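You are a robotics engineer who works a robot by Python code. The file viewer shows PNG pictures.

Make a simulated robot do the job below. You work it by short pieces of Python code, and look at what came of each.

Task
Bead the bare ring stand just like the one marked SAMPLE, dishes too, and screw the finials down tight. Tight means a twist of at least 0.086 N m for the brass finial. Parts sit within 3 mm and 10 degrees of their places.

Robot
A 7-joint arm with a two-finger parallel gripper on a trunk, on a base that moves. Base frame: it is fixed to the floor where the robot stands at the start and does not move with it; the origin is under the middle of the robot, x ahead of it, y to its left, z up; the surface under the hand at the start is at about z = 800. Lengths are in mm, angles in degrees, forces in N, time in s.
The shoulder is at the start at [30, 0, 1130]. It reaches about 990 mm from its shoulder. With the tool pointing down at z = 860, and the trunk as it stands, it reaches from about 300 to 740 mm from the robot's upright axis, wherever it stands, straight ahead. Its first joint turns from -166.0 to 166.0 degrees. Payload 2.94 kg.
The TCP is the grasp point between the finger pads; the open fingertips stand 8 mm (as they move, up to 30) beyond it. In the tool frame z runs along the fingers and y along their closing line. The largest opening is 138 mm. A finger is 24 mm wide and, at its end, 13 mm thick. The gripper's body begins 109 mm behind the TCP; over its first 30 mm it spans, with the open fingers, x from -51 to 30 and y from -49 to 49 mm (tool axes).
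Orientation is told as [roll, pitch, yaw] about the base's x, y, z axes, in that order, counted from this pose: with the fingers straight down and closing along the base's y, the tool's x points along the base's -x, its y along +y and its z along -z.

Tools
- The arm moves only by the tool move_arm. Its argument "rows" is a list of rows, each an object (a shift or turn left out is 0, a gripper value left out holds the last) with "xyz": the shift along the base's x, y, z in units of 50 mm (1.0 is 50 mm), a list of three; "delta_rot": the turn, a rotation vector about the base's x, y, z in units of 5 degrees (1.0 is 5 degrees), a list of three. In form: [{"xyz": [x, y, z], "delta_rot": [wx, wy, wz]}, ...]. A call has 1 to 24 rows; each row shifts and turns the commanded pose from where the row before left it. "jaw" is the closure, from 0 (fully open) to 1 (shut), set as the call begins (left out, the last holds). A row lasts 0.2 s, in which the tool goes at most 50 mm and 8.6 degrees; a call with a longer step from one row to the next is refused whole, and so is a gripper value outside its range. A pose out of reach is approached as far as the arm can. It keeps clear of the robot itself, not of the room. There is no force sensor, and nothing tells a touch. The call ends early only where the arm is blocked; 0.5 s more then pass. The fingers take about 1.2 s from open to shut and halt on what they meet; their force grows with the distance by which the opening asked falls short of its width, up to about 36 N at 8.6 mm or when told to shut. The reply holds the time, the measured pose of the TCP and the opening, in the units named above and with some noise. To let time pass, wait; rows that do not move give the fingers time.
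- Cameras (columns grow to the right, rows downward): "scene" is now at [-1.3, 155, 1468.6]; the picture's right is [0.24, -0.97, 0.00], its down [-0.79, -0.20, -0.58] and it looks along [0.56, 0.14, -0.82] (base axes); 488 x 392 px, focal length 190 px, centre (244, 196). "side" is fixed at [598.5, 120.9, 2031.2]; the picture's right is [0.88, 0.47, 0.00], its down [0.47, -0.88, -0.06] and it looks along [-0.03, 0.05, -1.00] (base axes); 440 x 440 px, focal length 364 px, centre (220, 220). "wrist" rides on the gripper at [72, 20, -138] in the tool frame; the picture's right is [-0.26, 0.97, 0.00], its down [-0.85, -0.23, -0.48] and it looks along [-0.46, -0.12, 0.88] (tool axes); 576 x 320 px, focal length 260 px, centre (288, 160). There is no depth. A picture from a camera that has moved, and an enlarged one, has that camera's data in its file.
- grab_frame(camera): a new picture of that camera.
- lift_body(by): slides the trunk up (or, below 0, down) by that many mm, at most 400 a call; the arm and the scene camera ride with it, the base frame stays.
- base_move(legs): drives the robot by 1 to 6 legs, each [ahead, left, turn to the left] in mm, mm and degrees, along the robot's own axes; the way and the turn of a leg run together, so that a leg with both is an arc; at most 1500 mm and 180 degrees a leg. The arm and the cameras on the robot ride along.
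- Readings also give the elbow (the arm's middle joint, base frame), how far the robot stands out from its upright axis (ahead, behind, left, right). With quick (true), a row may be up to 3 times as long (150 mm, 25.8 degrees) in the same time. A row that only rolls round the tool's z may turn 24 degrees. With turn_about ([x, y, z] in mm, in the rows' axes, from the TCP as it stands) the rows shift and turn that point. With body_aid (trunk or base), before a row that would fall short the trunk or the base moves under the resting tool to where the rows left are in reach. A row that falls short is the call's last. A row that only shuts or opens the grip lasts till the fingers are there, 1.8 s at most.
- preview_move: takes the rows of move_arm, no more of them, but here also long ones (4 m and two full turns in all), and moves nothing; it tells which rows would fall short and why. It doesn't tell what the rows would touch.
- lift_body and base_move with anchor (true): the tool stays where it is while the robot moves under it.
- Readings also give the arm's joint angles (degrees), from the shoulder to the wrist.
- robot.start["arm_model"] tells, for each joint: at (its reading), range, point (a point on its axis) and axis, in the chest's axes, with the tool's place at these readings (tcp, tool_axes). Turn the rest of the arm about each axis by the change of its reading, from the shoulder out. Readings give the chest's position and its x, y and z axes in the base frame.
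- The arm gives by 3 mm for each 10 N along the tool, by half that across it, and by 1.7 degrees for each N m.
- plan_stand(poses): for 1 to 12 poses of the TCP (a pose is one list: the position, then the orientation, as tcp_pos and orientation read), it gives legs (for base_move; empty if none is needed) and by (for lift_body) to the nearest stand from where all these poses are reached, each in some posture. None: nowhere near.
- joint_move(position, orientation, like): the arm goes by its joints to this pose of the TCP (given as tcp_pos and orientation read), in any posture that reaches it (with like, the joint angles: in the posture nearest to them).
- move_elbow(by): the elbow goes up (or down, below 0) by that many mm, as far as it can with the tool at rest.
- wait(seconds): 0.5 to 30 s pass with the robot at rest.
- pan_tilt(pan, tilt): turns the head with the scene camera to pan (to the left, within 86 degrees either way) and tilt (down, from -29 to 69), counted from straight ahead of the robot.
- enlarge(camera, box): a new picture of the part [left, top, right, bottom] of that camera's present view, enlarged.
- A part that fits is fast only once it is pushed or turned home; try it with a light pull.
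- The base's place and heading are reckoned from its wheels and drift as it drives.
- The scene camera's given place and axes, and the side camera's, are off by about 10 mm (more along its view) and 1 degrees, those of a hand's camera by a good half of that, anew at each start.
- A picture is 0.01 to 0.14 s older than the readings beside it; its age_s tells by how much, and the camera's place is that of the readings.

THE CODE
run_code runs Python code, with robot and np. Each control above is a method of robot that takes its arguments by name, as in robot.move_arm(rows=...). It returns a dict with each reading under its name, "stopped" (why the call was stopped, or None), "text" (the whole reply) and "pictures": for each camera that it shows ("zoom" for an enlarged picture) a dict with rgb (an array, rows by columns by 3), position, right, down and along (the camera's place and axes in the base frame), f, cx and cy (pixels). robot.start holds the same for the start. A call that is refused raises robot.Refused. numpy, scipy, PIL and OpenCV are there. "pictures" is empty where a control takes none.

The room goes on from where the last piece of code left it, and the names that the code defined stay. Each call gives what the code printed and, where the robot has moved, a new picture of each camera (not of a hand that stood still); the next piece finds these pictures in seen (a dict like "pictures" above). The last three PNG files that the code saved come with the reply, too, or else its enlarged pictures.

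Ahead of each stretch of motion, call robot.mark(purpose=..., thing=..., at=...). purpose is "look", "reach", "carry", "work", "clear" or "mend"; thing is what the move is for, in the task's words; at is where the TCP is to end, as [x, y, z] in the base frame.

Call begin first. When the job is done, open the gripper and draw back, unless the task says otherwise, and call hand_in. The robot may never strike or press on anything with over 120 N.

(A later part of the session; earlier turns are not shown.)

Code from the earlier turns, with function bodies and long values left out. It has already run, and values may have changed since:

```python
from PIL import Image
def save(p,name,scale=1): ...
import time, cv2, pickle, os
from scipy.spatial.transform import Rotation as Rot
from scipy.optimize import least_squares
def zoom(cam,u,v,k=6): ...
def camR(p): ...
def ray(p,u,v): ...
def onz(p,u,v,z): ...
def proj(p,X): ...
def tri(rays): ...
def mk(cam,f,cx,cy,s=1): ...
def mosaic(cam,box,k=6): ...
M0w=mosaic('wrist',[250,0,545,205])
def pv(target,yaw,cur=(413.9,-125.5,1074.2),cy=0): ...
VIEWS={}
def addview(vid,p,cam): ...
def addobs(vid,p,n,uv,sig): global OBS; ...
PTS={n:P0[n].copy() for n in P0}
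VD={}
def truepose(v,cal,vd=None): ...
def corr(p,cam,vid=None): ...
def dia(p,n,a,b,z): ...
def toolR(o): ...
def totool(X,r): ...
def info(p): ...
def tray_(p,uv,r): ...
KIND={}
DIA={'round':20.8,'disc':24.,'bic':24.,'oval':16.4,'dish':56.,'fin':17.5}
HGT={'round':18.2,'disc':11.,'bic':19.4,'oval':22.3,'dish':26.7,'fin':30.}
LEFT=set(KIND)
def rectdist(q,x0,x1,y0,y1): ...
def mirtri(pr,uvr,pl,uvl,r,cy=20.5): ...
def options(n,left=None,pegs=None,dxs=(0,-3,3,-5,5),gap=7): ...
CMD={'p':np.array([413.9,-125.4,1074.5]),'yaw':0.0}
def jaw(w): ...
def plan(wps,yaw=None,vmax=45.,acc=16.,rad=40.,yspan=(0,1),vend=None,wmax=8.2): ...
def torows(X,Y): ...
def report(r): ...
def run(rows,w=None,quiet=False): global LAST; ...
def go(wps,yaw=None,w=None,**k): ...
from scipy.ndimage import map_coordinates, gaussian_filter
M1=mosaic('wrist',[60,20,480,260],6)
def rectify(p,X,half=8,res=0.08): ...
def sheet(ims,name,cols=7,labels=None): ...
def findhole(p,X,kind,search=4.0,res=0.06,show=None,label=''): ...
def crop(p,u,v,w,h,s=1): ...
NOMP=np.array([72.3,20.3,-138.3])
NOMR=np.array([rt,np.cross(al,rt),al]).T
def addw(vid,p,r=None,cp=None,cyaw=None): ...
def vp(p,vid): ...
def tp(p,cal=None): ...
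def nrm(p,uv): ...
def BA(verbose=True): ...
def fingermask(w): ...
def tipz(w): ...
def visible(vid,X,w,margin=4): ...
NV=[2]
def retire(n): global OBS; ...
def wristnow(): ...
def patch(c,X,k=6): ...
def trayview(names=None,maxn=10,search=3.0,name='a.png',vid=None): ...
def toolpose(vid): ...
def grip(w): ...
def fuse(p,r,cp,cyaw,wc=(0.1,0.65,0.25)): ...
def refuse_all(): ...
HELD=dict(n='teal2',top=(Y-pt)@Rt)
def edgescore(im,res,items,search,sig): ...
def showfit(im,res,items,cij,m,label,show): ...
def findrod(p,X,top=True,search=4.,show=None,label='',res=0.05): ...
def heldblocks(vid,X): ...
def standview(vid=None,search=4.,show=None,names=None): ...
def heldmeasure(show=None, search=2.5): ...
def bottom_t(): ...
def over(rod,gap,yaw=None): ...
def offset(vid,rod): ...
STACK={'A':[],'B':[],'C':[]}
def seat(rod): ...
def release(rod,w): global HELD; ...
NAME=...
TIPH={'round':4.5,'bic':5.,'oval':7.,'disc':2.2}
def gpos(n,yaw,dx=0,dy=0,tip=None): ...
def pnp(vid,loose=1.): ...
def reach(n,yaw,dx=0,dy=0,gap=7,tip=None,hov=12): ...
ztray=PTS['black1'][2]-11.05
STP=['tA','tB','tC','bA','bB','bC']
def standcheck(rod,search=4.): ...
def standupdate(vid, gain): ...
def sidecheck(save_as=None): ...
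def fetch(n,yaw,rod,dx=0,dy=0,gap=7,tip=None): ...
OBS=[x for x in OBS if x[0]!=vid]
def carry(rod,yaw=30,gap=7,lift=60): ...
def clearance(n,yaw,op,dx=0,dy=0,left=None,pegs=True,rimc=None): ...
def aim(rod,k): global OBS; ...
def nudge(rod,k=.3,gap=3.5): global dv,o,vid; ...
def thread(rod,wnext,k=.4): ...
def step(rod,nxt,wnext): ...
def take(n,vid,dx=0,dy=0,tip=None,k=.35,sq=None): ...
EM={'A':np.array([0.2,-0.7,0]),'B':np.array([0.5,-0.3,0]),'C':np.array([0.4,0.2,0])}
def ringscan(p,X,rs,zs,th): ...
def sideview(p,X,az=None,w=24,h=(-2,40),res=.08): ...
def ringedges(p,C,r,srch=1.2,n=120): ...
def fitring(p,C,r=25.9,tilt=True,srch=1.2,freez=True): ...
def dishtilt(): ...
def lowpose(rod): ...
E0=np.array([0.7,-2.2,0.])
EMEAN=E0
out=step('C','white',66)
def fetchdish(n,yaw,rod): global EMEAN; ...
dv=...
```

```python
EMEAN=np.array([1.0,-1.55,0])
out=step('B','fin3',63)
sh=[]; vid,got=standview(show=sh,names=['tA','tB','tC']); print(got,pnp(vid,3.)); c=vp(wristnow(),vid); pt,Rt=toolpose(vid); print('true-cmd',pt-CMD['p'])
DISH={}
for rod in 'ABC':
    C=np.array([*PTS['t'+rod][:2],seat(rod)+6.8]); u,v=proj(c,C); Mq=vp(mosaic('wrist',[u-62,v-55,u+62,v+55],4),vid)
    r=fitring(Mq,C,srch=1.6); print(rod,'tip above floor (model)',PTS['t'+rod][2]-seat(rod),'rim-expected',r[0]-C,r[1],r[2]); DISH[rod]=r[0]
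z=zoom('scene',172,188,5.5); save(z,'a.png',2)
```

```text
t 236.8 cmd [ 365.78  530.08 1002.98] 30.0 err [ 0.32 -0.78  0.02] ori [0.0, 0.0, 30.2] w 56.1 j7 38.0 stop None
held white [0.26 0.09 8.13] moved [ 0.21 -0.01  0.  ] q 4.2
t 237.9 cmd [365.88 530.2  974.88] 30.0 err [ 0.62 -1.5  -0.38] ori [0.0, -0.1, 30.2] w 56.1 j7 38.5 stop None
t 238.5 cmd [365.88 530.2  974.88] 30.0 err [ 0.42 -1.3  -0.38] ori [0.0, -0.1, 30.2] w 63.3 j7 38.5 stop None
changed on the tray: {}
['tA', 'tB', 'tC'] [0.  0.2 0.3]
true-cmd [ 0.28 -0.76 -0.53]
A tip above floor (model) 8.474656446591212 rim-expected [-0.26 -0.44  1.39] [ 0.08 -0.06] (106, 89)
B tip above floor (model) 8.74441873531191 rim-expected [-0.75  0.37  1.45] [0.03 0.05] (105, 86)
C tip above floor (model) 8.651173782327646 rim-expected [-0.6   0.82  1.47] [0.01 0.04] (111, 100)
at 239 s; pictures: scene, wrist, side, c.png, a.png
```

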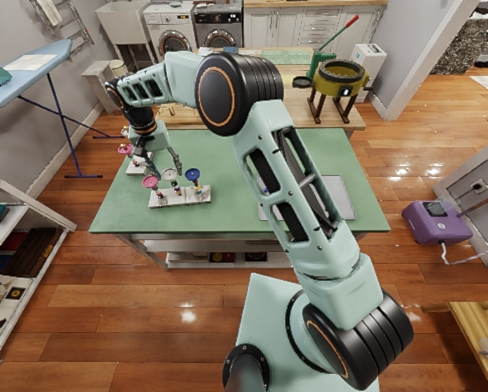

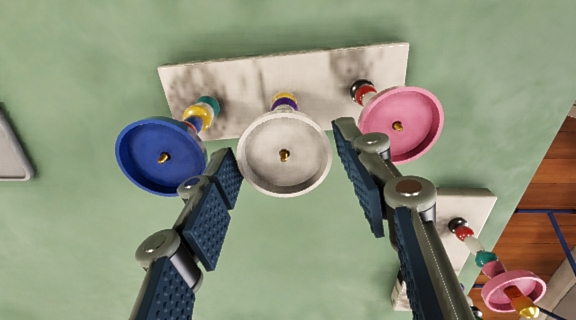

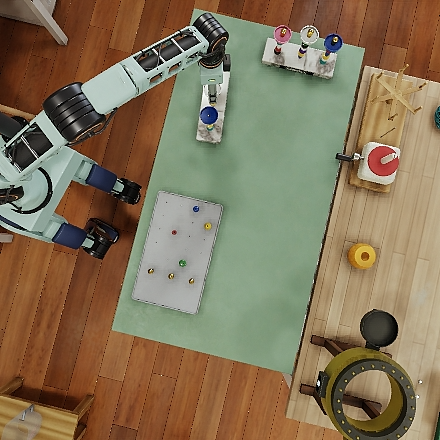

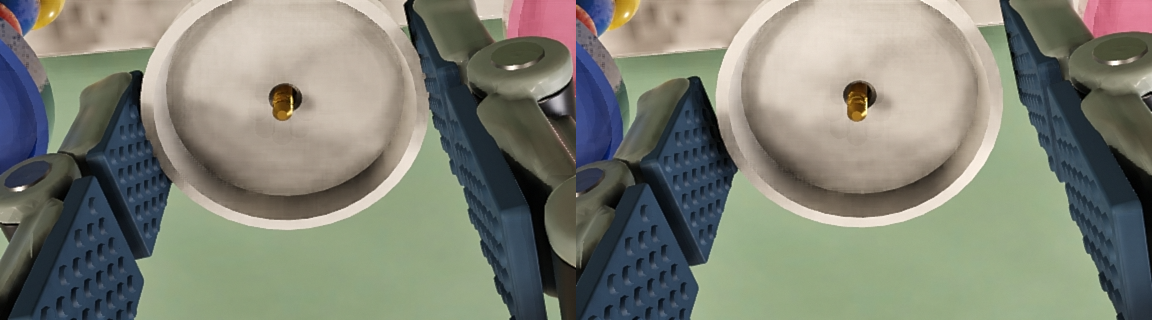

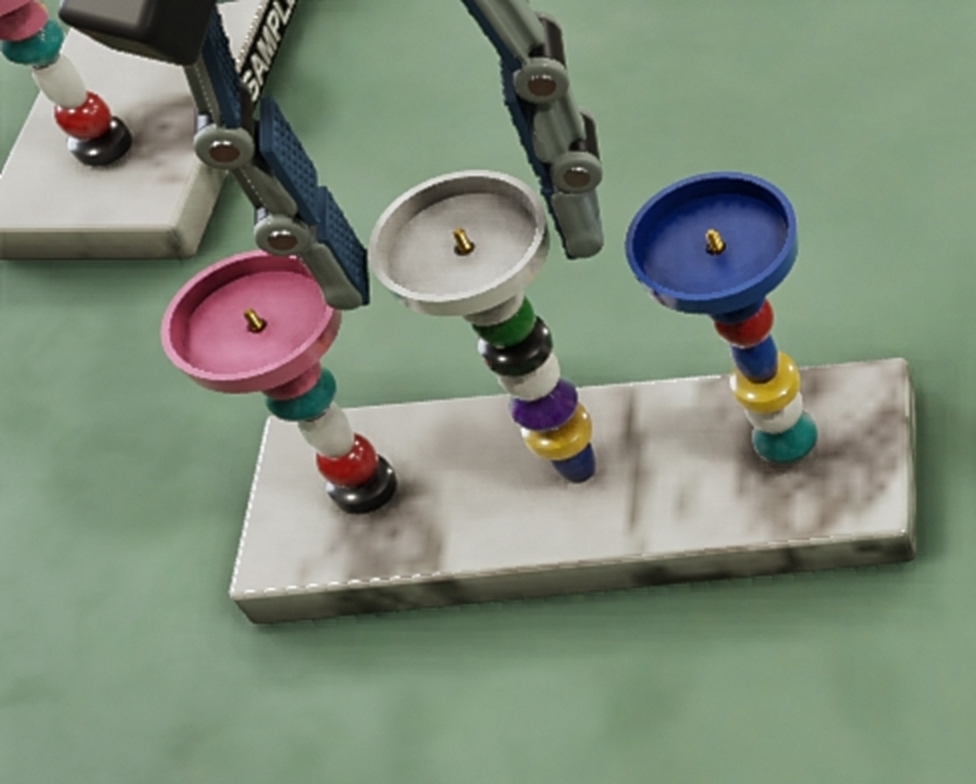

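```python
from scipy.optimize import minimize
def gradimg(p,sig=1.2):
    f=cv2.GaussianBlur(np.sqrt(p['rgb'].astype(np.float32)+4),(0,0),sig)
    return cv2.Sobel(f,cv2.CV_32F,1,0,ksize=3)/8,cv2.Sobel(f,cv2.CV_32F,0,1,ksize=3)/8
def segscore(p,G,A,B,m=7):
    t=np.linspace(.12,.88,m)[None,:,None]; a=proj(p,A); b=proj(p,B); U=a[:,None]*(1-t)+b[:,None]*t-.5
    d=b-a; d/=np.linalg.norm(d,axis=1,keepdims=True)+1e-9; nx,ny=-d[:,1,None],d[:,0,None]
    gx=np.stack([map_coordinates(G[0][...,k],[U[...,1],U[...,0]],order=1) for k in range(3)],-1); gy=np.stack([map_coordinates(G[1][...,k],[U[...,1],U[...,0]],order=1) for k in range(3)],-1)
    gn=np.linalg.norm(gx*nx[...,None]+gy*ny[...,None],axis=-1); gt=np.linalg.norm(gx*ny[...,None]-gy*nx[...,None],axis=-1)
    return np.sqrt(np.maximum(gn-gt,0)+.003).mean(1)
def finsegs(p,x,y,z,phi,R=8.9,hl=12.,rn=6.9,hb=24.,parts='tlb'):
    # z: height of the head's top ring; phi: direction of a flat's normal
    a=np.radians(phi+18+36*np.arange(11)); V=np.c_[x+R*np.cos(a),y+R*np.sin(a),np.full(11,z)]; cam=np.array(p['position']); am=np.radians(phi+36+36*np.arange(10))
    e=(cam-[x,y,z])[:2]; az=np.arctan2(e[1],e[0]); face=np.cos(am-az); A=[];B=[]
    if 't' in parts: A.append(V[:-1]);B.append(V[1:])
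    if 'l' in parts: k=np.argsort(-face)[:4]; A.append(V[:-1][k]-[0,0,hl]);B.append(V[1:][k]-[0,0,hl])
    if 'b' in parts:
        b=az+np.linspace(-1.3,1.3,7); W=np.c_[x+rn*np.cos(b),y+rn*np.sin(b),np.full(7,z-hb)]; A.append(W[:-1]);B.append(W[1:])
    return np.concatenate(A),np.concatenate(B)
def drawfin(p,segs,X,half=20,size=300):
    u,v=proj(p,X); s=half*p['f']/np.linalg.norm(np.array(p['position'])-X); k=size/(2*s)
    Mx=np.float32([[k,0,size/2-k*u+k*.5-.5],[0,k,size/2-k*v+k*.5-.5]]); im=cv2.warpAffine(p['rgb'],Mx,(size,size),flags=cv2.INTER_CUBIC)
    for P in np.concatenate(segs):
        q=(proj(p,P)-[u,v])*k+size/2-.5; cv2.circle(im,(int(round(q[0])),int(round(q[1]))),1,(255,0,255),-1)
    return im
vs=[vp(M1,'w1'),vp(M0w,'w0')]; ims=[]; FPHI={}
for n in ['fin1','fin2','fin3']:
    ps=[crop(p,*proj(p,PTS[n]-[0,0,14]),320,320) for p in vs]; G2=[gradimg(p,2.5) for p in ps]; G1=[gradimg(p,1.1) for p in ps]
    def sc(x,G,parts): return -sum(segscore(p,g,*finsegs(p,x[0],x[1],x[2],x[3]*8,*x[4:],parts=parts)).sum() for p,g in zip(ps,G))
    best=None
    for ph in range(0,36,9):
        for dz in (21,23,25):
            for ddx in (0,1.2):
                x0=np.array([PTS[n][0]+ddx,PTS[n][1]-ddx*.5,ztray+dz,ph/8]); s=minimize(sc,x0,args=(G2,'t'),method='Nelder-Mead',options=dict(initial_simplex=np.vstack([x0,x0+np.eye(4)*.7]),xatol=.03,fatol=.01))
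                if best is None or s.fun<best.fun: best=s
    b2=None
    for hl in (11,12,13):
        x0=np.r_[best.x,8.9,hl,6.9,best.x[2]-ztray]; s=minimize(sc,x0,args=(G1,'tlb'),method='Nelder-Mead',options=dict(initial_simplex=np.vstack([x0,x0+np.eye(8)*.3]),xatol=.01,fatol=.002,maxfev=1500))
        if b2 is None or s.fun<b2.fun: b2=s
    x=b2.x; print(n,x[:2],x[:2]-PTS[n][:2],'ring z',round(x[2]-ztray,2),'phi',round(x[3]*8%36,1),'R,hl,rn,hb',x[4:],round(b2.fun,1)); FPHI[n]=(x[:3].copy(),x[3]*8%36)
    ims+=[drawfin(p,finsegs(p,x[0],x[1],x[2],x[3]*8,*x[4:]),np.array([x[0],x[1],ztray+14])) for p in ps]
sheet(ims[::2]+ims[1::2],'a.png',3)
```

```text
fin1 [580.07 -35.33] [-1.09 -0.11] ring z 23.88 phi 32.6 R,hl,rn,hb [ 8.95 11.09  6.97 23.96] -45.6
fin2 [512.27 -52.13] [-0.4  -0.03] ring z 23.74 phi 32.5 R,hl,rn,hb [ 8.92 11.32  7.06 23.88] -47.4
fin3 [444.43 -68.93] [ 0.06 -0.97] ring z 23.51 phi 31.8 R,hl,rn,hb [ 8.94 11.27  7.18 23.61] -41.6
at 239 s; pictures: a.png
```

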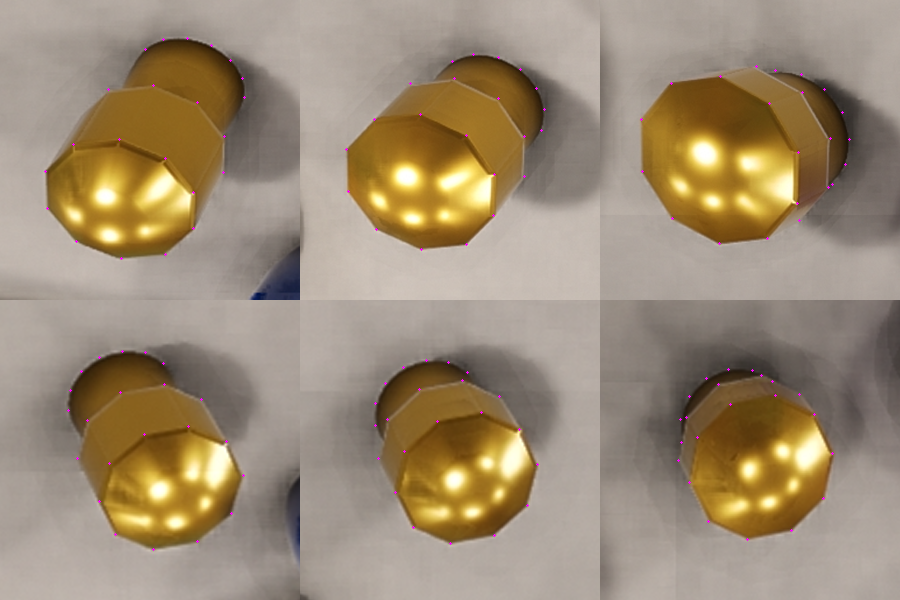

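```python
for n in FPHI: PTS[n]=np.array([*FPHI[n][0][:2],ztray+23.8])
HGT['fin']=23.8; DIA['fin']=17.0; TIPH['fin']=13.2; PHI={n:32.4 for n in FPHI}
def fitfin(p,X,phi=None,freez=False,parts='tlb',span=0.):
    pc=crop(p,*proj(p,X-[0,0,8]),420,420) if min(p['rgb'].shape[:2])>420 else p
    G2=gradimg(pc,3.5); G1=gradimg(pc,1.3)
    def sc(x,G): return -segscore(pc,G,*finsegs(pc,x[0],x[1],X[2]+(x[3] if len(x)>3 else 0),x[2]*8,8.93,11.25,7.05,23.8,parts=parts)).sum()
    nm=lambda x0,G,st: minimize(sc,x0,args=(G,),method='Nelder-Mead',options=dict(initial_simplex=np.vstack([x0,x0+np.eye(len(x0))*st]),xatol=.01,fatol=.003))
    offs=[(0,0)]+([(span,0),(-span,0),(0,span),(0,-span)] if span else [])
    c=[nm(nm(np.array([X[0]+a,X[1]+b,ph/8]),G2,.5).x,G1,.15) for ph in (np.arange(0,36,6) if phi is None else [phi-4,phi,phi+4]) for a,b in offs]
    s=min(c,key=lambda s:s.fun)
    if freez: s=nm(np.r_[s.x,0],G1,.2)
    x=s.x; Y=np.array([x[0],x[1],X[2]+(x[3] if freez else 0)])
    return Y,x[2]*8%36,-s.fun,drawfin(pc,finsegs(pc,*Y,x[2]*8,8.93,11.25,7.05,23.8,parts=parts),Y-[0,0,8],17,320)
def reachfin(n,yaw):
    g=gpos(n,yaw)-EMEAN; p=CMD['p'].copy(); zc=PTS['tB'][2]+22+42
    robot.mark(purpose='reach',thing=NAME[n],at=g.tolist())
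    hz=ztray+30+9+12.5; d=g[:2]-p[:2]; mid=p[:2]+d*.3
    if not any(KIND[m]=='fin' for r in 'ABC' for m in STACK[r]): zc-=15
    go([[p[0],p[1],zc],[mid[0],mid[1],zc],[g[0],g[1],hz+70],[g[0],g[1],hz]],yaw,w=26,rad=[22,70,55],yspan=(.07,.9),vend=12)
    vid=trayview(maxn=4,name=None); print('pnp',pnp(vid) if any(o[0]==vid for o in OBS) else None); pt,Rt=toolpose(vid)
    z=vp(zoom('wrist',*proj(vp(wristnow(),vid),PTS[n]-[0,0,8]),5),vid); Y,ph,q,im=fitfin(z,PTS[n],PHI[n],span=1.2)
    print(n,'seen-map',Y-PTS[n],'phi',ph,'score',q,'true-cmd',pt-CMD['p']); sheet([im,z['rgb']],'a.png'); return vid,Y,ph
vid,Y,ph=reachfin('fin2',122.4)
```

```text
t 242.8 cmd [511.27 -50.58 870.98] 122.4 err [2.03 0.08 6.82] ori [-0.4, 0.3, 122.5] w 55.5 j7 -101.2 stop None
pnp None
fin2 seen-map [ 0.07 -0.01  0.  ] phi 12.264782544985142 score 6.3503247495342565 true-cmd [1.94 0.29 6.07]
at 243 s; pictures: scene, wrist, side, a.png
```

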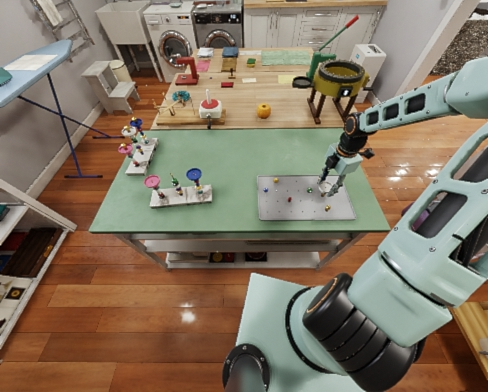

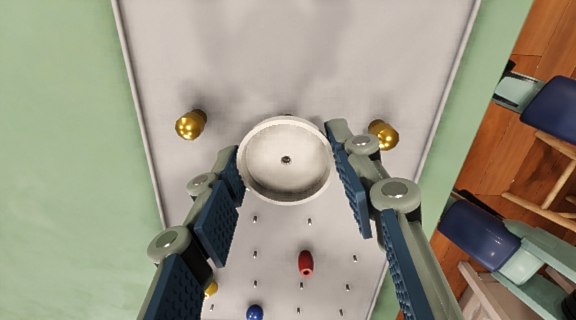

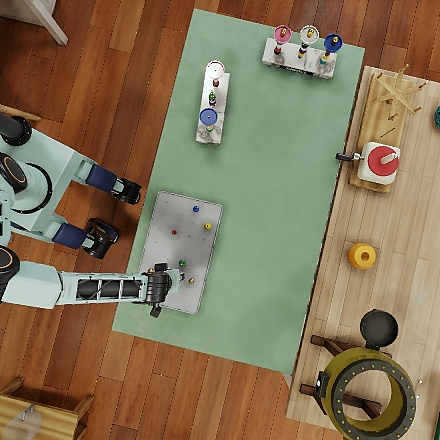

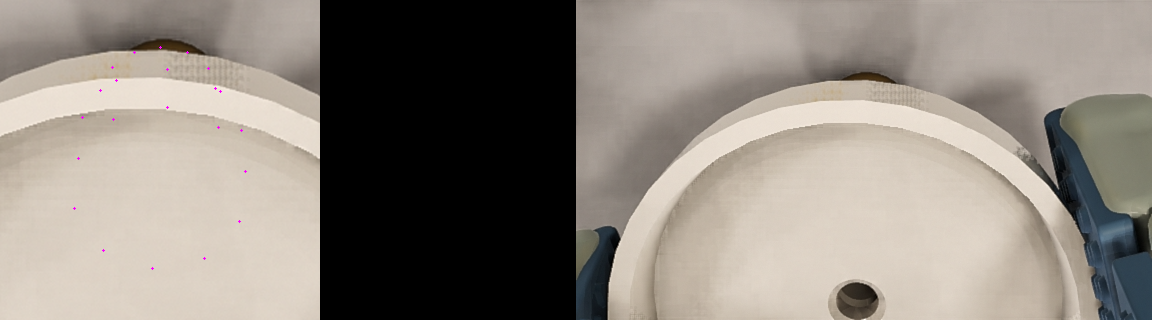

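```python
print(LAST['text'])
Mq0=mosaic('wrist',[225,104,345,215],5); Mq=tp(Mq0); save(Mq,'b.png',1.3)
C=np.array([0.,0.1,8.13-6.8]); u,v=proj(Mq,C); print(u,v)
def fitring2(p,C,r=25.9,tilt=(0,0),it=(3.,1.5,.6)):
    x=np.r_[C,np.radians(tilt)]; f=cv2.GaussianBlur(np.sqrt(p['rgb'].astype(np.float32)+4),(0,0),1.2); o_=np.array(p['position'])
    for srch in it:
        nn=np.array([x[3],x[4],1.]); nn/=np.linalg.norm(nn); e1=np.cross([0,1,0],nn); e1/=np.linalg.norm(e1); e2=np.cross(nn,e1)
        th=np.linspace(0,2*np.pi,120,endpoint=False); rs=r+np.arange(-srch,min(srch,1.3),.04)
        P=x[:3]+rs[:,None,None]*(np.cos(th)[:,None]*e1+np.sin(th)[:,None]*e2); uv=proj(p,P)
        v=cv2.remap(f,(uv[...,0]-.5).astype(np.float32),(uv[...,1]-.5).astype(np.float32),cv2.INTER_LINEAR)
        g=np.linalg.norm(v[6:]-v[:-6],axis=2); i=g.argmax(0); U=uv[i+3,np.arange(120)][(g.max(0)>.5)&(i>0)&(i<len(g)-1)]
        D=np.c_[(U[:,0]-p['cx'])/p['f'],(U[:,1]-p['cy'])/p['f'],np.ones(len(U))]@camR(p).T
        def res(y):
            m=np.array([y[3],y[4],1.]); t=((y[:3]-o_)@m)/(D@m); return np.linalg.norm(o_+D*t[:,None]-y[:3],axis=1)-r
        s=least_squares(res,x,loss='cauchy',f_scale=.08*srch+.03); x=s.x
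    return x[:3],np.degrees(x[3:]),(len(U),int((abs(s.fun)<.1).sum()))
for tl in (-10,-5,0,5,10):
    for dx in (-3,0): print(tl,dx,fitring2(Mq,C+[dx,0,0],tilt=(tl,0)))
z=zoom('scene',180,188,5.5); c_=vp(z,'s0'); im=z['rgb'].copy()
for n in ['tA','tB','tC']:
    u,v=proj(c_,PTS[n]); cv2.circle(im,(int(u),int(v)),1,(255,0,0),-1)
z2=zoom('scene',328,185,6)
Image.fromarray(np.hstack([im,z2['rgb']])).resize((1464,588),Image.BICUBIC).save('a.png')
```

```text
time: 242.8
tcp_pos: [513.3, -50.5, 877.8]
orientation: [-0.4, 0.3, 122.5]
width: 55.5
joint angles: [33.5, 41.8, 36.2, 105.4, -34.7, 43.8, -101.2]
elbow: [257.3, -125.1, 1379.3]
joints allow a turn about the tool's z of: [350.0, -90.0]
trunk travel left (down, up): [-350.0, 104.0]
robot x, y, heading: [-0.1, -0.5, 0.1]
stands out: [568.0, 283.0, 283.0, 283.0]
chest position: [-1.9, 0.3, 1130.2]
chest axes: [[1.0, 0.0, 0.0017], [0.0, 1.0, -0.0004], [-0.0017, 0.0004, 1.0]]
head pan, tilt: [14.2, 54.6]
300.93158468562217 279.92420884001365
-10 -3 (array([-1.16,  0.03, -4.38]), array([-0.45,  3.33]), (103, 95))
-10 0 (array([-2.19,  0.48,  8.9 ]), array([-7.85,  0.28]), (92, 39))
-5 -3 (array([-1.15,  0.04, -4.41]), array([-0.42,  3.31]), (101, 96))
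-5 0 (array([-1.9 ,  0.33,  8.46]), array([-7.9 ,  1.76]), (90, 48))
0 -3 (array([-2.76,  0.51,  1.8 ]), array([2.85, 9.59]), (80, 53))
0 0 (array([-4.32, -0.23,  9.94]), array([-2.83,  1.87]), (88, 56))
5 -3 (array([-5.52, -1.31,  9.49]), array([2.24, 5.25]), (96, 56))
5 0 (array([-4.33, -0.24,  9.97]), array([-2.77,  1.9 ]), (86, 54))
10 -3 (array([-6.64, -1.12, 11.35]), array([1.48, 3.67]), (89, 55))
10 0 (array([-3.06,  0.56,  9.42]), array([ 7.99, -0.52]), (96, 42))
at 243 s; pictures: b.png, a.png
```

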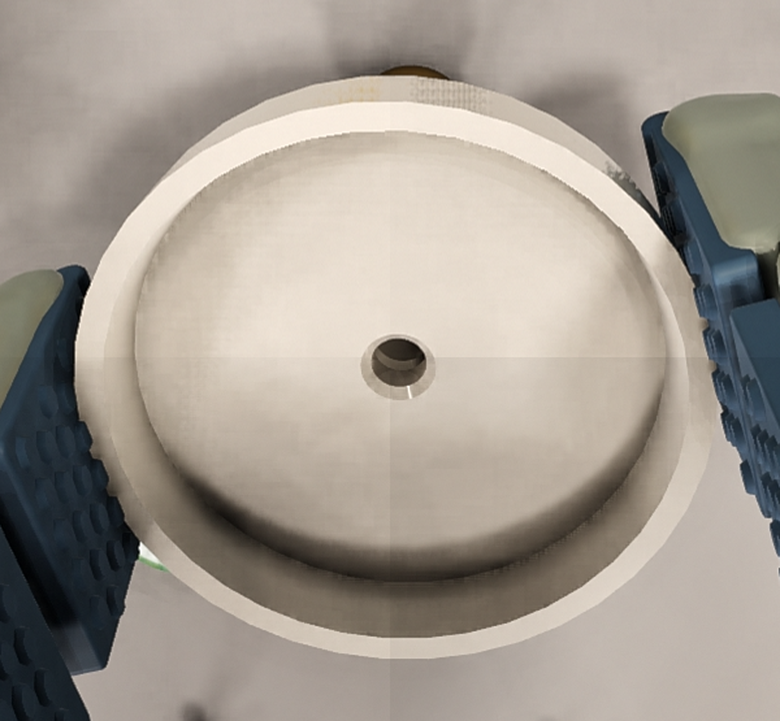

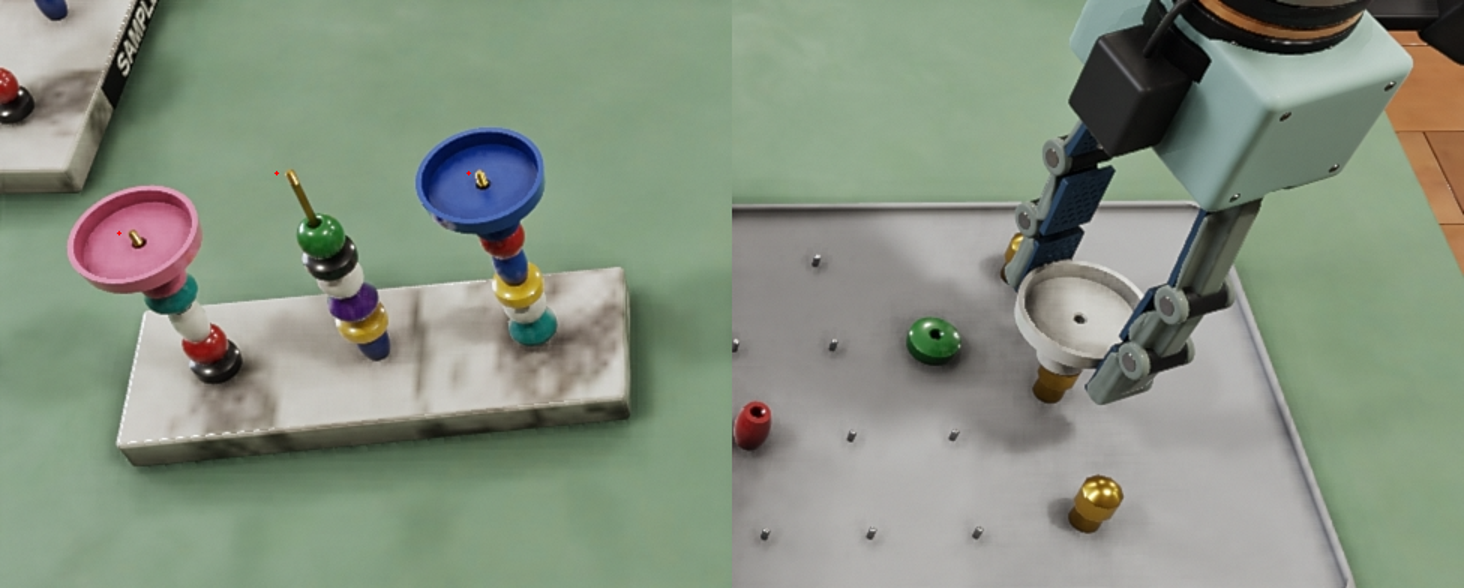

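```python
STACK['B'].remove('white'); HELD=dict(n='white',top=np.array([-1.16,0.4,2.4]))
p=CMD['p'].copy()
robot.mark(purpose='mend',thing='white dish',at=[p[0],p[1],p[2]+60])
go([p+[0,0,60]],vmax=25,acc=5)
Mq=tp(mosaic('wrist',[225,104,345,215],5)); r=fitring2(Mq,np.array([-1.16,0.03,-4.4]),tilt=(-.4,3.3),it=(1.5,1.,.5)); print(r)
sh=[]; z=vp(zoom('scene',172,182,6),'s0'); new={}
for n in ['tA','tB','tC']:
    Y,uv,q=findrod(z,PTS[n]+[1,-7,0],True,5,sh,n); new[n]=Y; print(n,Y-PTS[n],q)
zd=vp(zoom('side',212,95,6),'d0')
for n in ['tA','tB','tC']:
    Y,uv,q=findrod(zd,new[n],True,4,sh,n); print('side',n,Y-PTS[n],q)
sheet(sh,'a.png'); save(zoom('wrist',286,140,2.2),'b.png',1.5)
```

```text
t 244.5 cmd [511.27 -50.58 930.98] 122.4 err [ 1.63 -2.22  1.12] ori [0.0, 0.2, 122.3] w 55.5 j7 -103.6 stop None
(array([-1.17,  0.  , -4.46]), array([-0.48,  3.2 ]), (94, 86))
tA [-3.65 -8.99  0.  ] 1.7321452
tB [-0.65 -4.9   0.  ] 2.0895393
tC [-0.51 -4.4   0.  ] 2.3466463
side tA [ 0.15 -7.97  0.  ] 2.4199495
side tB [ 0.94 -4.33  0.  ] 3.6961439
side tC [ 0.72 -3.79  0.  ] 3.0980434
at 245 s; pictures: scene, wrist, side, a.png, b.png
```

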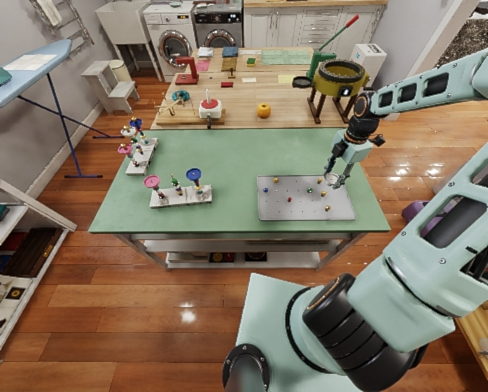

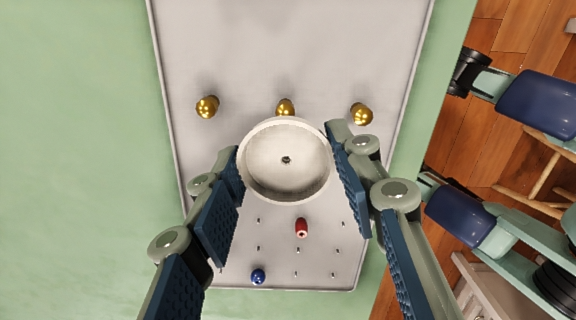

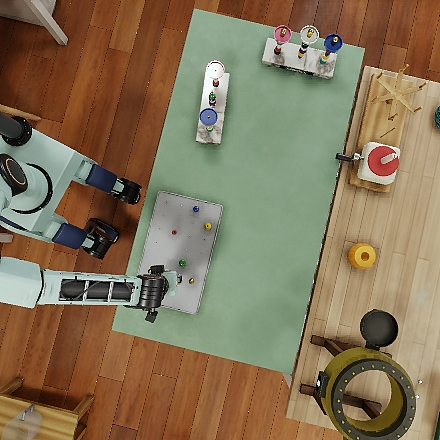

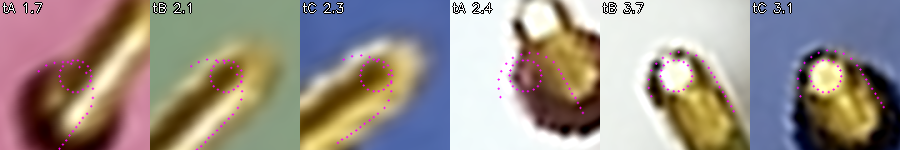

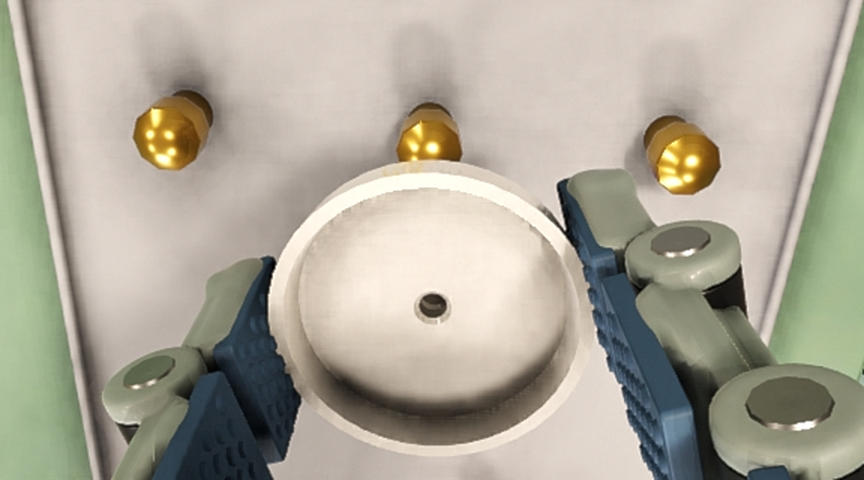

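```python
for n in STP: PTS[n]=PTS[n]+[0.8,-4.2,0]
CMD['Q']=np.zeros(3)
def Rcmd(yaw=None,Q=None): return toolR([0,0,CMD['yaw'] if yaw is None else yaw])@Rot.from_rotvec(CMD['Q'] if Q is None else Q).as_matrix()
def go(wps,yaw=None,w=None,Q=None,qspan=(0.2,.8),**k):
    X,Y=plan(wps,yaw,**k)
    if Q is None and not np.any(CMD['Q']): return run(torows(X,Y),w)
    Q=CMD['Q'] if Q is None else np.array(Q,float); s=np.r_[0,np.cumsum(np.linalg.norm(np.diff(X,axis=0),axis=1))]; s=np.clip((s/s[-1]-qspan[0])/(qspan[1]-qspan[0]),0,1)
    Rs=[Rcmd(y,CMD['Q']*(1-a)+Q*a) for y,a in zip(Y,s)]
    rows=[{'xyz':(d/50).tolist(),'delta_rot':(np.degrees(Rot.from_matrix(b@a.T).as_rotvec())/5).tolist()} for d,a,b in zip(np.diff(X,axis=0),Rs[:-1],Rs[1:])]
    r=run(rows,w); CMD['yaw']=float(Y[-1]); CMD['Q']=Q; return r
def fuse(p,r,cp,cyaw,wc=(0.,0.7,0.3)):
    R1=Rcmd(cyaw); R2=toolR(r['orientation']); R3=Rot.from_matrix(camR(p)).as_matrix()@NOMR.T
    Rt=Rot.from_matrix(np.array([R1,R2,R3])).mean(weights=(0.15,0.55,0.3)).as_matrix()
    pt=wc[1]*np.array(r['tcp_pos'])+wc[2]*(np.array(p['position'])-Rt@NOMP)
    return pt,Rt
def bottom_t(): return HELD['top']+HGT[KIND[HELD['n']]]*HELD.get('ax',np.array([0,0,1.]))
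def over(rod,gap,yaw=None,Q=None): return PTS['t'+rod]+[0,0,gap]-Rcmd(yaw,Q)@bottom_t()
ax=np.array([np.tan(np.radians(-.55)),np.tan(np.radians(2.95)),1]); ax/=np.linalg.norm(ax)
HELD.update(ax=ax,top=r[0]+6.8*ax); heldmeasure(); HELD['img']=zoom('wrist',286,150,2.5)['rgb']
Q=np.cross(ax,[0,0,1.]); print(Rcmd(30,Q)@ax,bottom_t())
EMEAN=np.array([0.9,-1.5,0]); h=over('B',9,30,Q)-EMEAN; p=CMD['p'].copy(); zc=h[2]+32; d=h[:2]-p[:2]; m=h[:2]-d/np.linalg.norm(d)*240
robot.mark(purpose='mend',thing='white dish',at=[h[0],h[1],h[2]-41])
go([[m[0],m[1],zc],[h[0],h[1],zc],h],30,Q=Q,rad=[90,24],yspan=(0,.85),vend=8,wmax=8.)
vid,o,dv=standcheck('B',5.)
```

```text
held white [-1.19  0.46  2.33] moved [0.05 0.11 0.  ] q 3.8
[-0.  0. -1.] [-1.44  1.85 29.3 ]
t 248.5 cmd [ 365.85  525.14 1010.85] 30.0 err [ 1.35 -0.54 -2.25] ori [-2.8, 0.5, 30.1] w 55.5 j7 39.4 stop None
held white [-1.18  0.46  2.33] moved [ 0.01 -0.    0.  ] q 3.9
['tA', 'tC'] [0.4 0.4] vision-reading [-0.24  0.41  0.58] yaw -0.11
true-cmd [ 1.74 -0.32 -1.35] true-reading [0.39 0.21 0.91] tip - hole [-0.84 -1.23 -7.66]
at 248 s; pictures: scene, wrist, side, a.png, b.png
```

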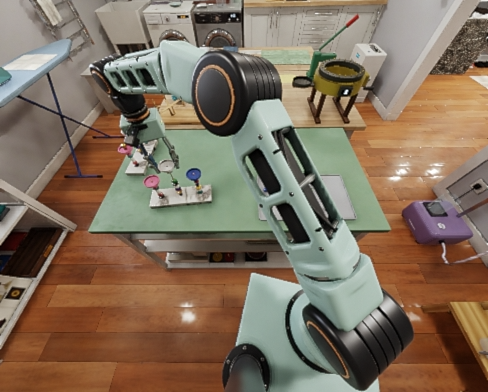

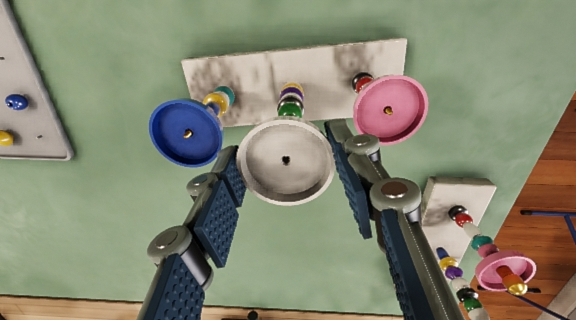

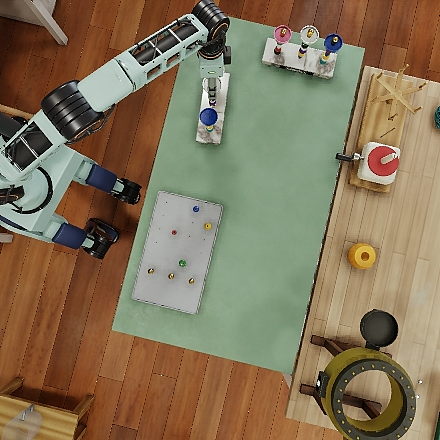

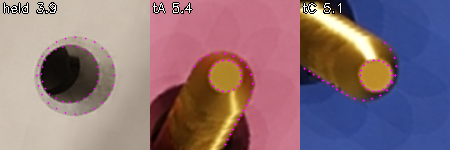

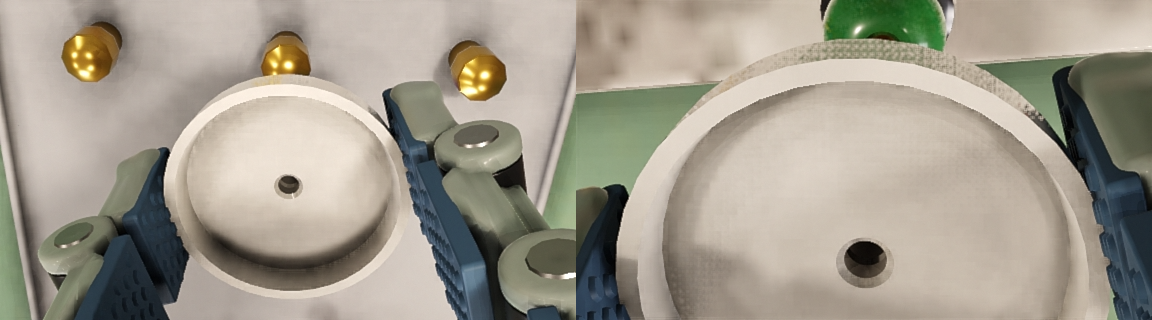

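```python
def lowpose(rod):
    p=over(rod,0)-EMEAN; return np.array([p[0],p[1],seat(rod)+9+bottom_t()[2]])
EMEAN=np.array([1.3,-0.9,0])
out=step('B','fin2',63)
sh=[]; vid,got=standview(show=sh,names=['tA','tB','tC']); print(got,pnp(vid,3.)); c=vp(wristnow(),vid); pt,Rt=toolpose(vid); print('true-cmd',pt-CMD['p'])
def dishrings(vid,rods='ABC'):
    c=vp(wristnow(),vid); out={}
    for rod in rods:
        C=np.array([*PTS['t'+rod][:2],PTS['t'+rod][2]-0.45]); u,v=proj(c,C); s=33*c['f']/((C-c['position'])@c['along'])*1.1
        Mq=vp(mosaic('wrist',[u-s,v-s,u+s,v+s],4),vid)
        r=fitring(Mq,C,srch=1.8); r2=fitring(Mq,r[0],srch=.7); print(rod,'rim-tip',r2[0]-PTS['t'+rod],'tilt',r2[1],r2[2]); out[rod]=r2[0]-PTS['t'+rod]
    return out
RIM=dishrings(vid); OBS=[x for x in OBS if x[0]!=vid]
z=zoom('scene',172,188,5.5); save(z,'a.png',1.5)
```

```text
t 249.7 cmd [365.31 524.23 998.2 ] 30.0 err [ 1.99 -2.13 -1.3 ] ori [-2.7, 0.5, 30.2] w 55.5 j7 39.7 stop None
held white [-1.17  0.46  2.33] moved [0.01 0.   0.  ] q 3.8
t 250.9 cmd [365.52 524.44 975.04] 30.0 err [ 0.98 -1.14  0.16] ori [-2.7, 0.5, 30.2] w 55.5 j7 40.1 stop None
t 251.6 cmd [365.52 524.44 975.04] 30.0 err [ 1.18 -1.44 -1.24] ori [-3.0, 0.5, 30.1] w 63.2 j7 40.1 stop None
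changed on the tray: {}
['tA', 'tB', 'tC'] [0.1 0.2 0.1]
true-cmd [ 1.58 -1.91 -1.19]
A rim-tip [-0.36 -0.88 -0.17] tilt [ 0.06 -0.06] (101, 90)
B rim-tip [-0.42  0.13 -0.49] tilt [0.09 0.15] (95, 85)
C rim-tip [-0.66  0.24 -0.56] tilt [0.08 0.24] (93, 89)
at 252 s; pictures: scene, wrist, side, c.png, a.png
```

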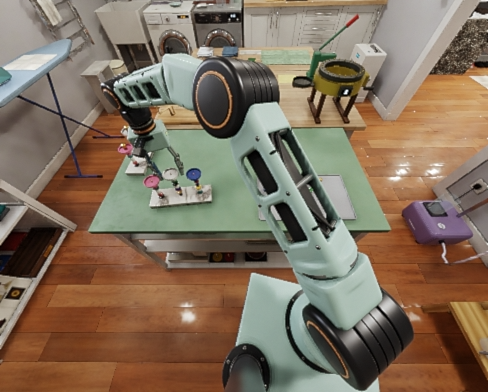

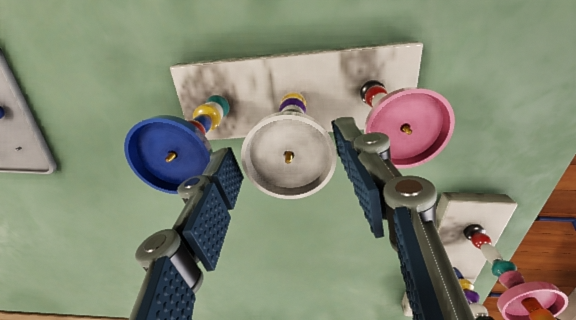

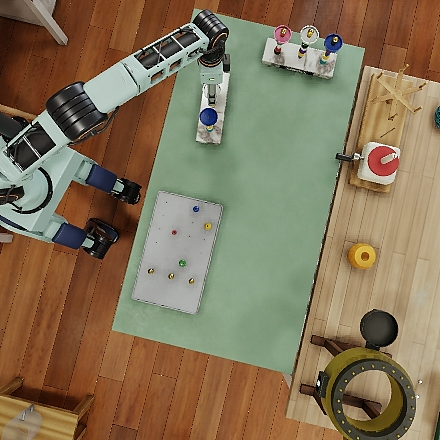

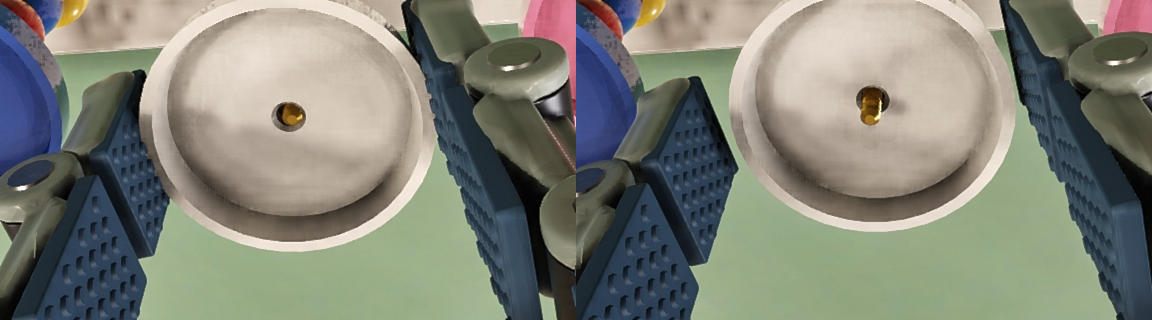

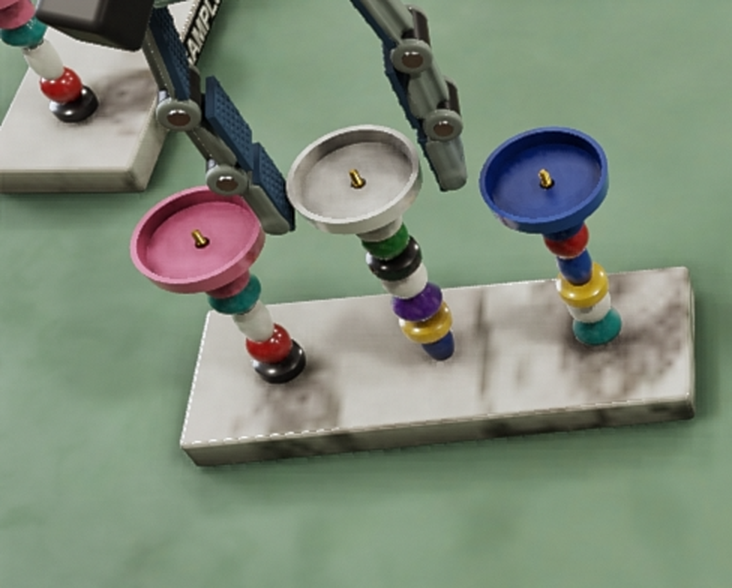

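```python
def reachfin(n,yaw,yspan=(.08,.9)):
    g=gpos(n,yaw)-EMEAN; p=CMD['p'].copy(); zc=PTS['tB'][2]+22+42
    robot.mark(purpose='reach',thing=NAME[n],at=g.tolist())
    hz=ztray+30+9+12.5; d=g[:2]-p[:2]; mid=p[:2]+d*.3
    if not any(KIND[m]=='fin' for r in 'ABC' for m in STACK[r]): zc-=12
    go([[p[0],p[1],zc],[mid[0],mid[1],zc],[g[0],g[1],hz+70],[g[0],g[1],hz]],yaw,Q=np.zeros(3) if np.any(CMD['Q']) else None,rad=[22,70,55],yspan=yspan,vend=12,wmax=8.)
    vid=trayview(maxn=4,name=None); print('pnp',pnp(vid) if any(o[0]==vid for o in OBS) else None); pt,Rt=toolpose(vid)
    z=vp(zoom('wrist',*proj(vp(wristnow(),vid),PTS[n]-[0,0,8]),5),vid); Y,ph,q,im=fitfin(z,PTS[n],None,span=1.5)
    print(n,'seen-map',Y-PTS[n],'phi',ph,'score',q,'true-cmd',pt-CMD['p']); sheet([im,z['rgb']],'a.png'); return vid,Y,ph
vid,Y,ph=reachfin('fin2',122.4)
```

```text
t 255.8 cmd [510.97 -51.23 870.98] 122.4 err [ 0.73 -2.87  0.72] ori [0.0, 0.0, 122.8] w 63.2 j7 -99.6 stop None
pnp [0.1]
fin2 seen-map [-0.15 -0.25  0.  ] phi 31.29767316866086 score 20.897725005870026 true-cmd [ 0.94 -2.82  0.28]
at 256 s; pictures: scene, wrist, side, a.png
```

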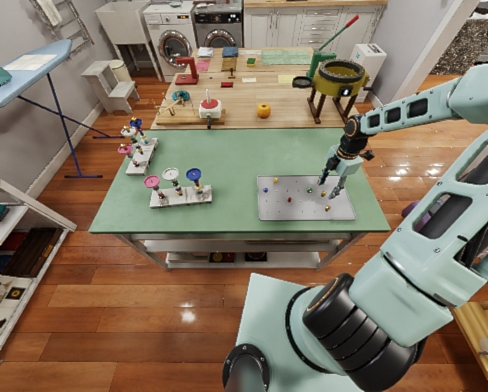

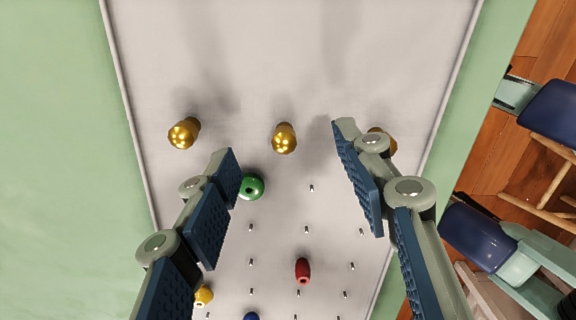

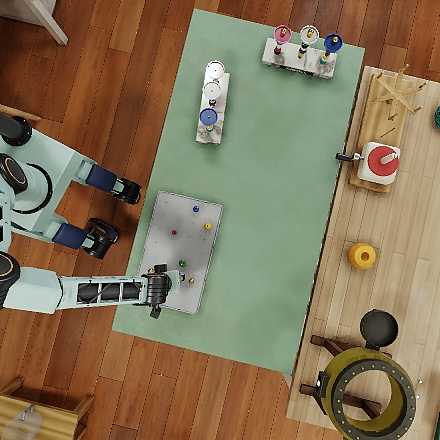

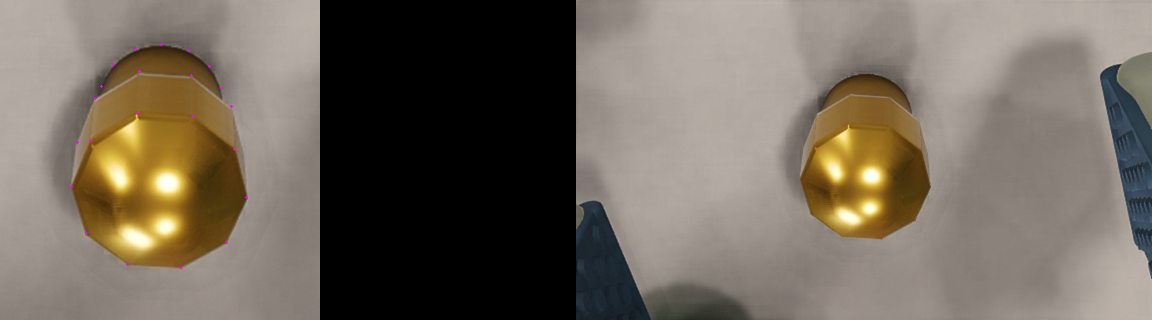

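```python
FM=np.diag([-1.,1,-1])
def flip(z):
    zz=dict(z); zz.update({k:FM@np.array(z[k]) for k in('position','right','down','along')}); return zz
def finheld(freez=False,phi=None,parts='tlb',top=None):
    top=HELD['top'] if top is None else top; base=wristnow(); z=flip(tp(zoom('wrist',*proj(tp(base),top+[0,0,7]),6)))
    Y,ph,q,im=fitfin(z,FM@top,phi,freez,parts); new=FM@Y; rel=(ph-90+18)%36-18
    print('finial in hand',new,'moved',new-top,'flats %.1f'%rel,'score %.1f'%q); return new,rel,im
def takefin(n,vid,Y,ph):
    global HELD,EMEAN
    PTS[n]=Y; pt,Rt=toolpose(vid); e=pt-CMD['p']; yaw=CMD['yaw']+((ph-90-CMD['yaw'])+18)%36-18
    g=gpos(n,yaw)-(.7*e+.3*EMEAN)*[1,1,0]+[0,0,.6]; p=CMD['p'].copy()
    go([[g[0],g[1],p[2]-6],g],yaw,w=26,vmax=12,acc=7,rad=3)
    grip(17-4.6); LEFT.discard(n)
    v2=trayview(maxn=3,name=None); r=pnp(v2) if any(o[0]==v2 for o in OBS) else None; pt,Rt=toolpose(v2)
    HELD=dict(n=n,top=(PTS[n]-pt)@Rt); print('pnp',r,'true-cmd',pt-CMD['p'],'tip above tray %.1f'%(pt[2]-12.5-ztray))
    EMEAN=.5*EMEAN+.5*(pt-CMD['p'])*[1,1,0]
    new,rel,im=finheld(); HELD['top']=new; new2,rel2,im2=finheld(True); HELD['zfit']=new2; sheet([im,im2],'a.png')
takefin('fin2',vid,Y,ph)
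```

```text
t 256.8 cmd [511.08 -50.13 845.78] 121.3 err [-0.18 -2.07 -0.78] ori [0.2, 0.0, 121.8] w 26.2 j7 -97.0 stop None
t 257.6 cmd [511.08 -50.13 845.78] 121.3 err [-0.18 -2.07 -0.68] ori [0.2, 0.0, 121.3] w 17.7 j7 -96.6 stop None
pnp None true-cmd [ 0.27 -1.76 -0.83] tip above tray 13.0
finial in hand [1.11 0.02 1.67] moved [0.29 0.44 0.  ] flats -0.8 score 15.3
finial in hand [1.11 0.02 1.67] moved [ 0. -0.  0.] flats -0.9 score 15.1
at 258 s; pictures: scene, wrist, side, a.png
```

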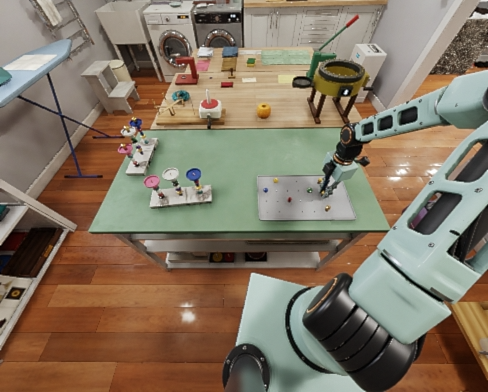

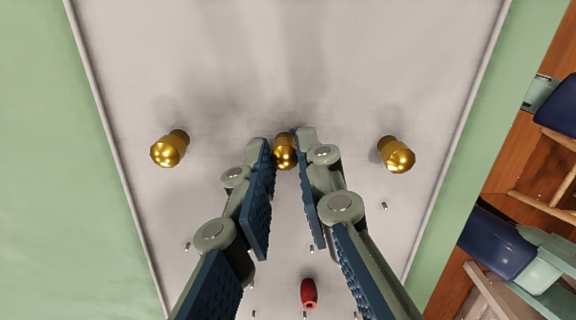

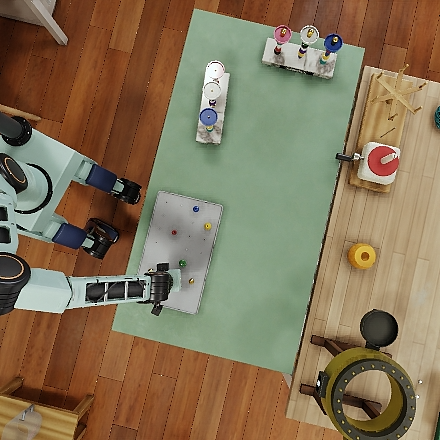

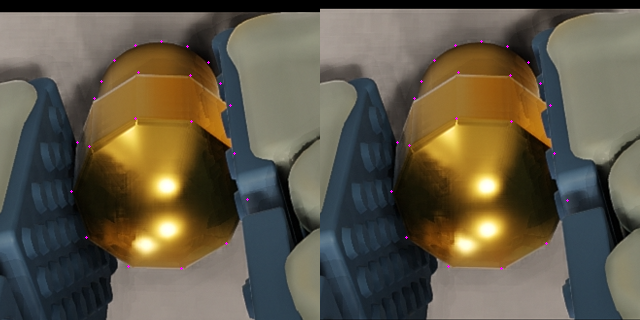

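```python
vid='w%d'%NV[0]; NV[0]+=1; base=wristnow(); addw(vid,base); c=vp(base,vid)
for n in ['fin1','fin3']:
    z=zoom('wrist',*proj(c,PTS[n]-[0,0,8]),4.5); Y,ph,q,im=fitfin(vp(z,vid),PTS[n],32.4,span=1.); addobs(vid,z,n,proj(vp(z,vid),Y),1.2); print(n,Y-PTS[n],ph,q)
print(pnp(vid)); pt,Rt=toolpose(vid); zz=((PTS['fin2']-pt)@Rt)[2]; print('ring depth',zz); OBS=[x for x in OBS if x[0]!=vid]
HELD['top']=finheld(top=np.array([1.1,0,zz]))[0]
def fincheck(rod,search=4.):
    sh=[]; new,rel,im=finheld(phi=(90+HELD.get('rel',0))%36); HELD['top']=new; HELD['rel']=rel
    vid,got=standview(show=sh,search=search); r=pnp(vid,4.); d=VD[vid]
    pt,Rt=toolpose(vid); v=VIEWS[vid]; pf=v['pos']-v['R']@NOMR.T@NOMP
    print(got,r,'vision-reading',pt-pf,'yaw %.2f'%np.degrees(d[5])); o=offset(vid,rod)
    z=zoom('wrist',286,140,4); sheet([im,z['rgb']],'b.png',2)
    if sh: sheet(sh,'a.png',7)
    return vid,o,pt-pf
def carryfin(rod,yaw,gap=6):
    p=CMD['p'].copy(); h=over(rod,gap,yaw)-EMEAN; n=HELD['n']
    robot.mark(purpose='carry',thing=NAME[n],at=(h-[0,0,gap+2]).tolist())
    top=max([PTS['tB'][2]]+[PTS['t'+r][2]+23 for r in 'ABC' if KIND[STACK[r][-1]]=='fin'])
    zc=max(h[2]+36,top+bottom_t()[2]+22); d=h[:2]-p[:2]; L=np.linalg.norm(d); m=h[:2]-d/L*{'C':200,'B':250,'A':310}[rod]
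    go([[p[0],p[1],p[2]+70],[m[0],m[1],zc],[h[0],h[1],zc],h],yaw,rad=[40,80,24],yspan=(.06,.9),vend=8)
    print(LAST['joint angles'])
    return fincheck(rod)
vid,o,dv=carryfin('C',220)
```

```text
fin1 [-0.13 -0.38  0.  ] 32.29194738958376 21.369959785945095
fin3 [-0.24 -0.4   0.  ] 32.07120097290655 22.134920374007443
[0.2 0.3]
ring depth 1.607641032566424
finial in hand [1.13 0.03 1.61] moved [0.03 0.03 0.  ] flats -0.8 score 15.1
t 261.7 cmd [393.45 449.43 992.75] 220.0 err [-0.15 -1.13 -1.05] ori [-0.2, 0.0, -139.6] w 17.7 j7 -140.7 stop None
[-16.5, 53.4, 61.6, 78.6, -46.9, 75.0, -140.7]
finial in hand [1.1  0.05 1.61] moved [-0.04  0.02  0.  ] flats -0.3 score 14.6
['tA', 'tB'] [0.3 0.2] vision-reading [0.86 0.55 0.12] yaw -0.00
true-cmd [ 1.2  -0.23 -1.1 ] true-reading [ 1.34  0.9  -0.05] tip - hole [-0.35 -1.12 -4.9 ]
at 262 s; pictures: scene, wrist, side, b.png, a.png
```

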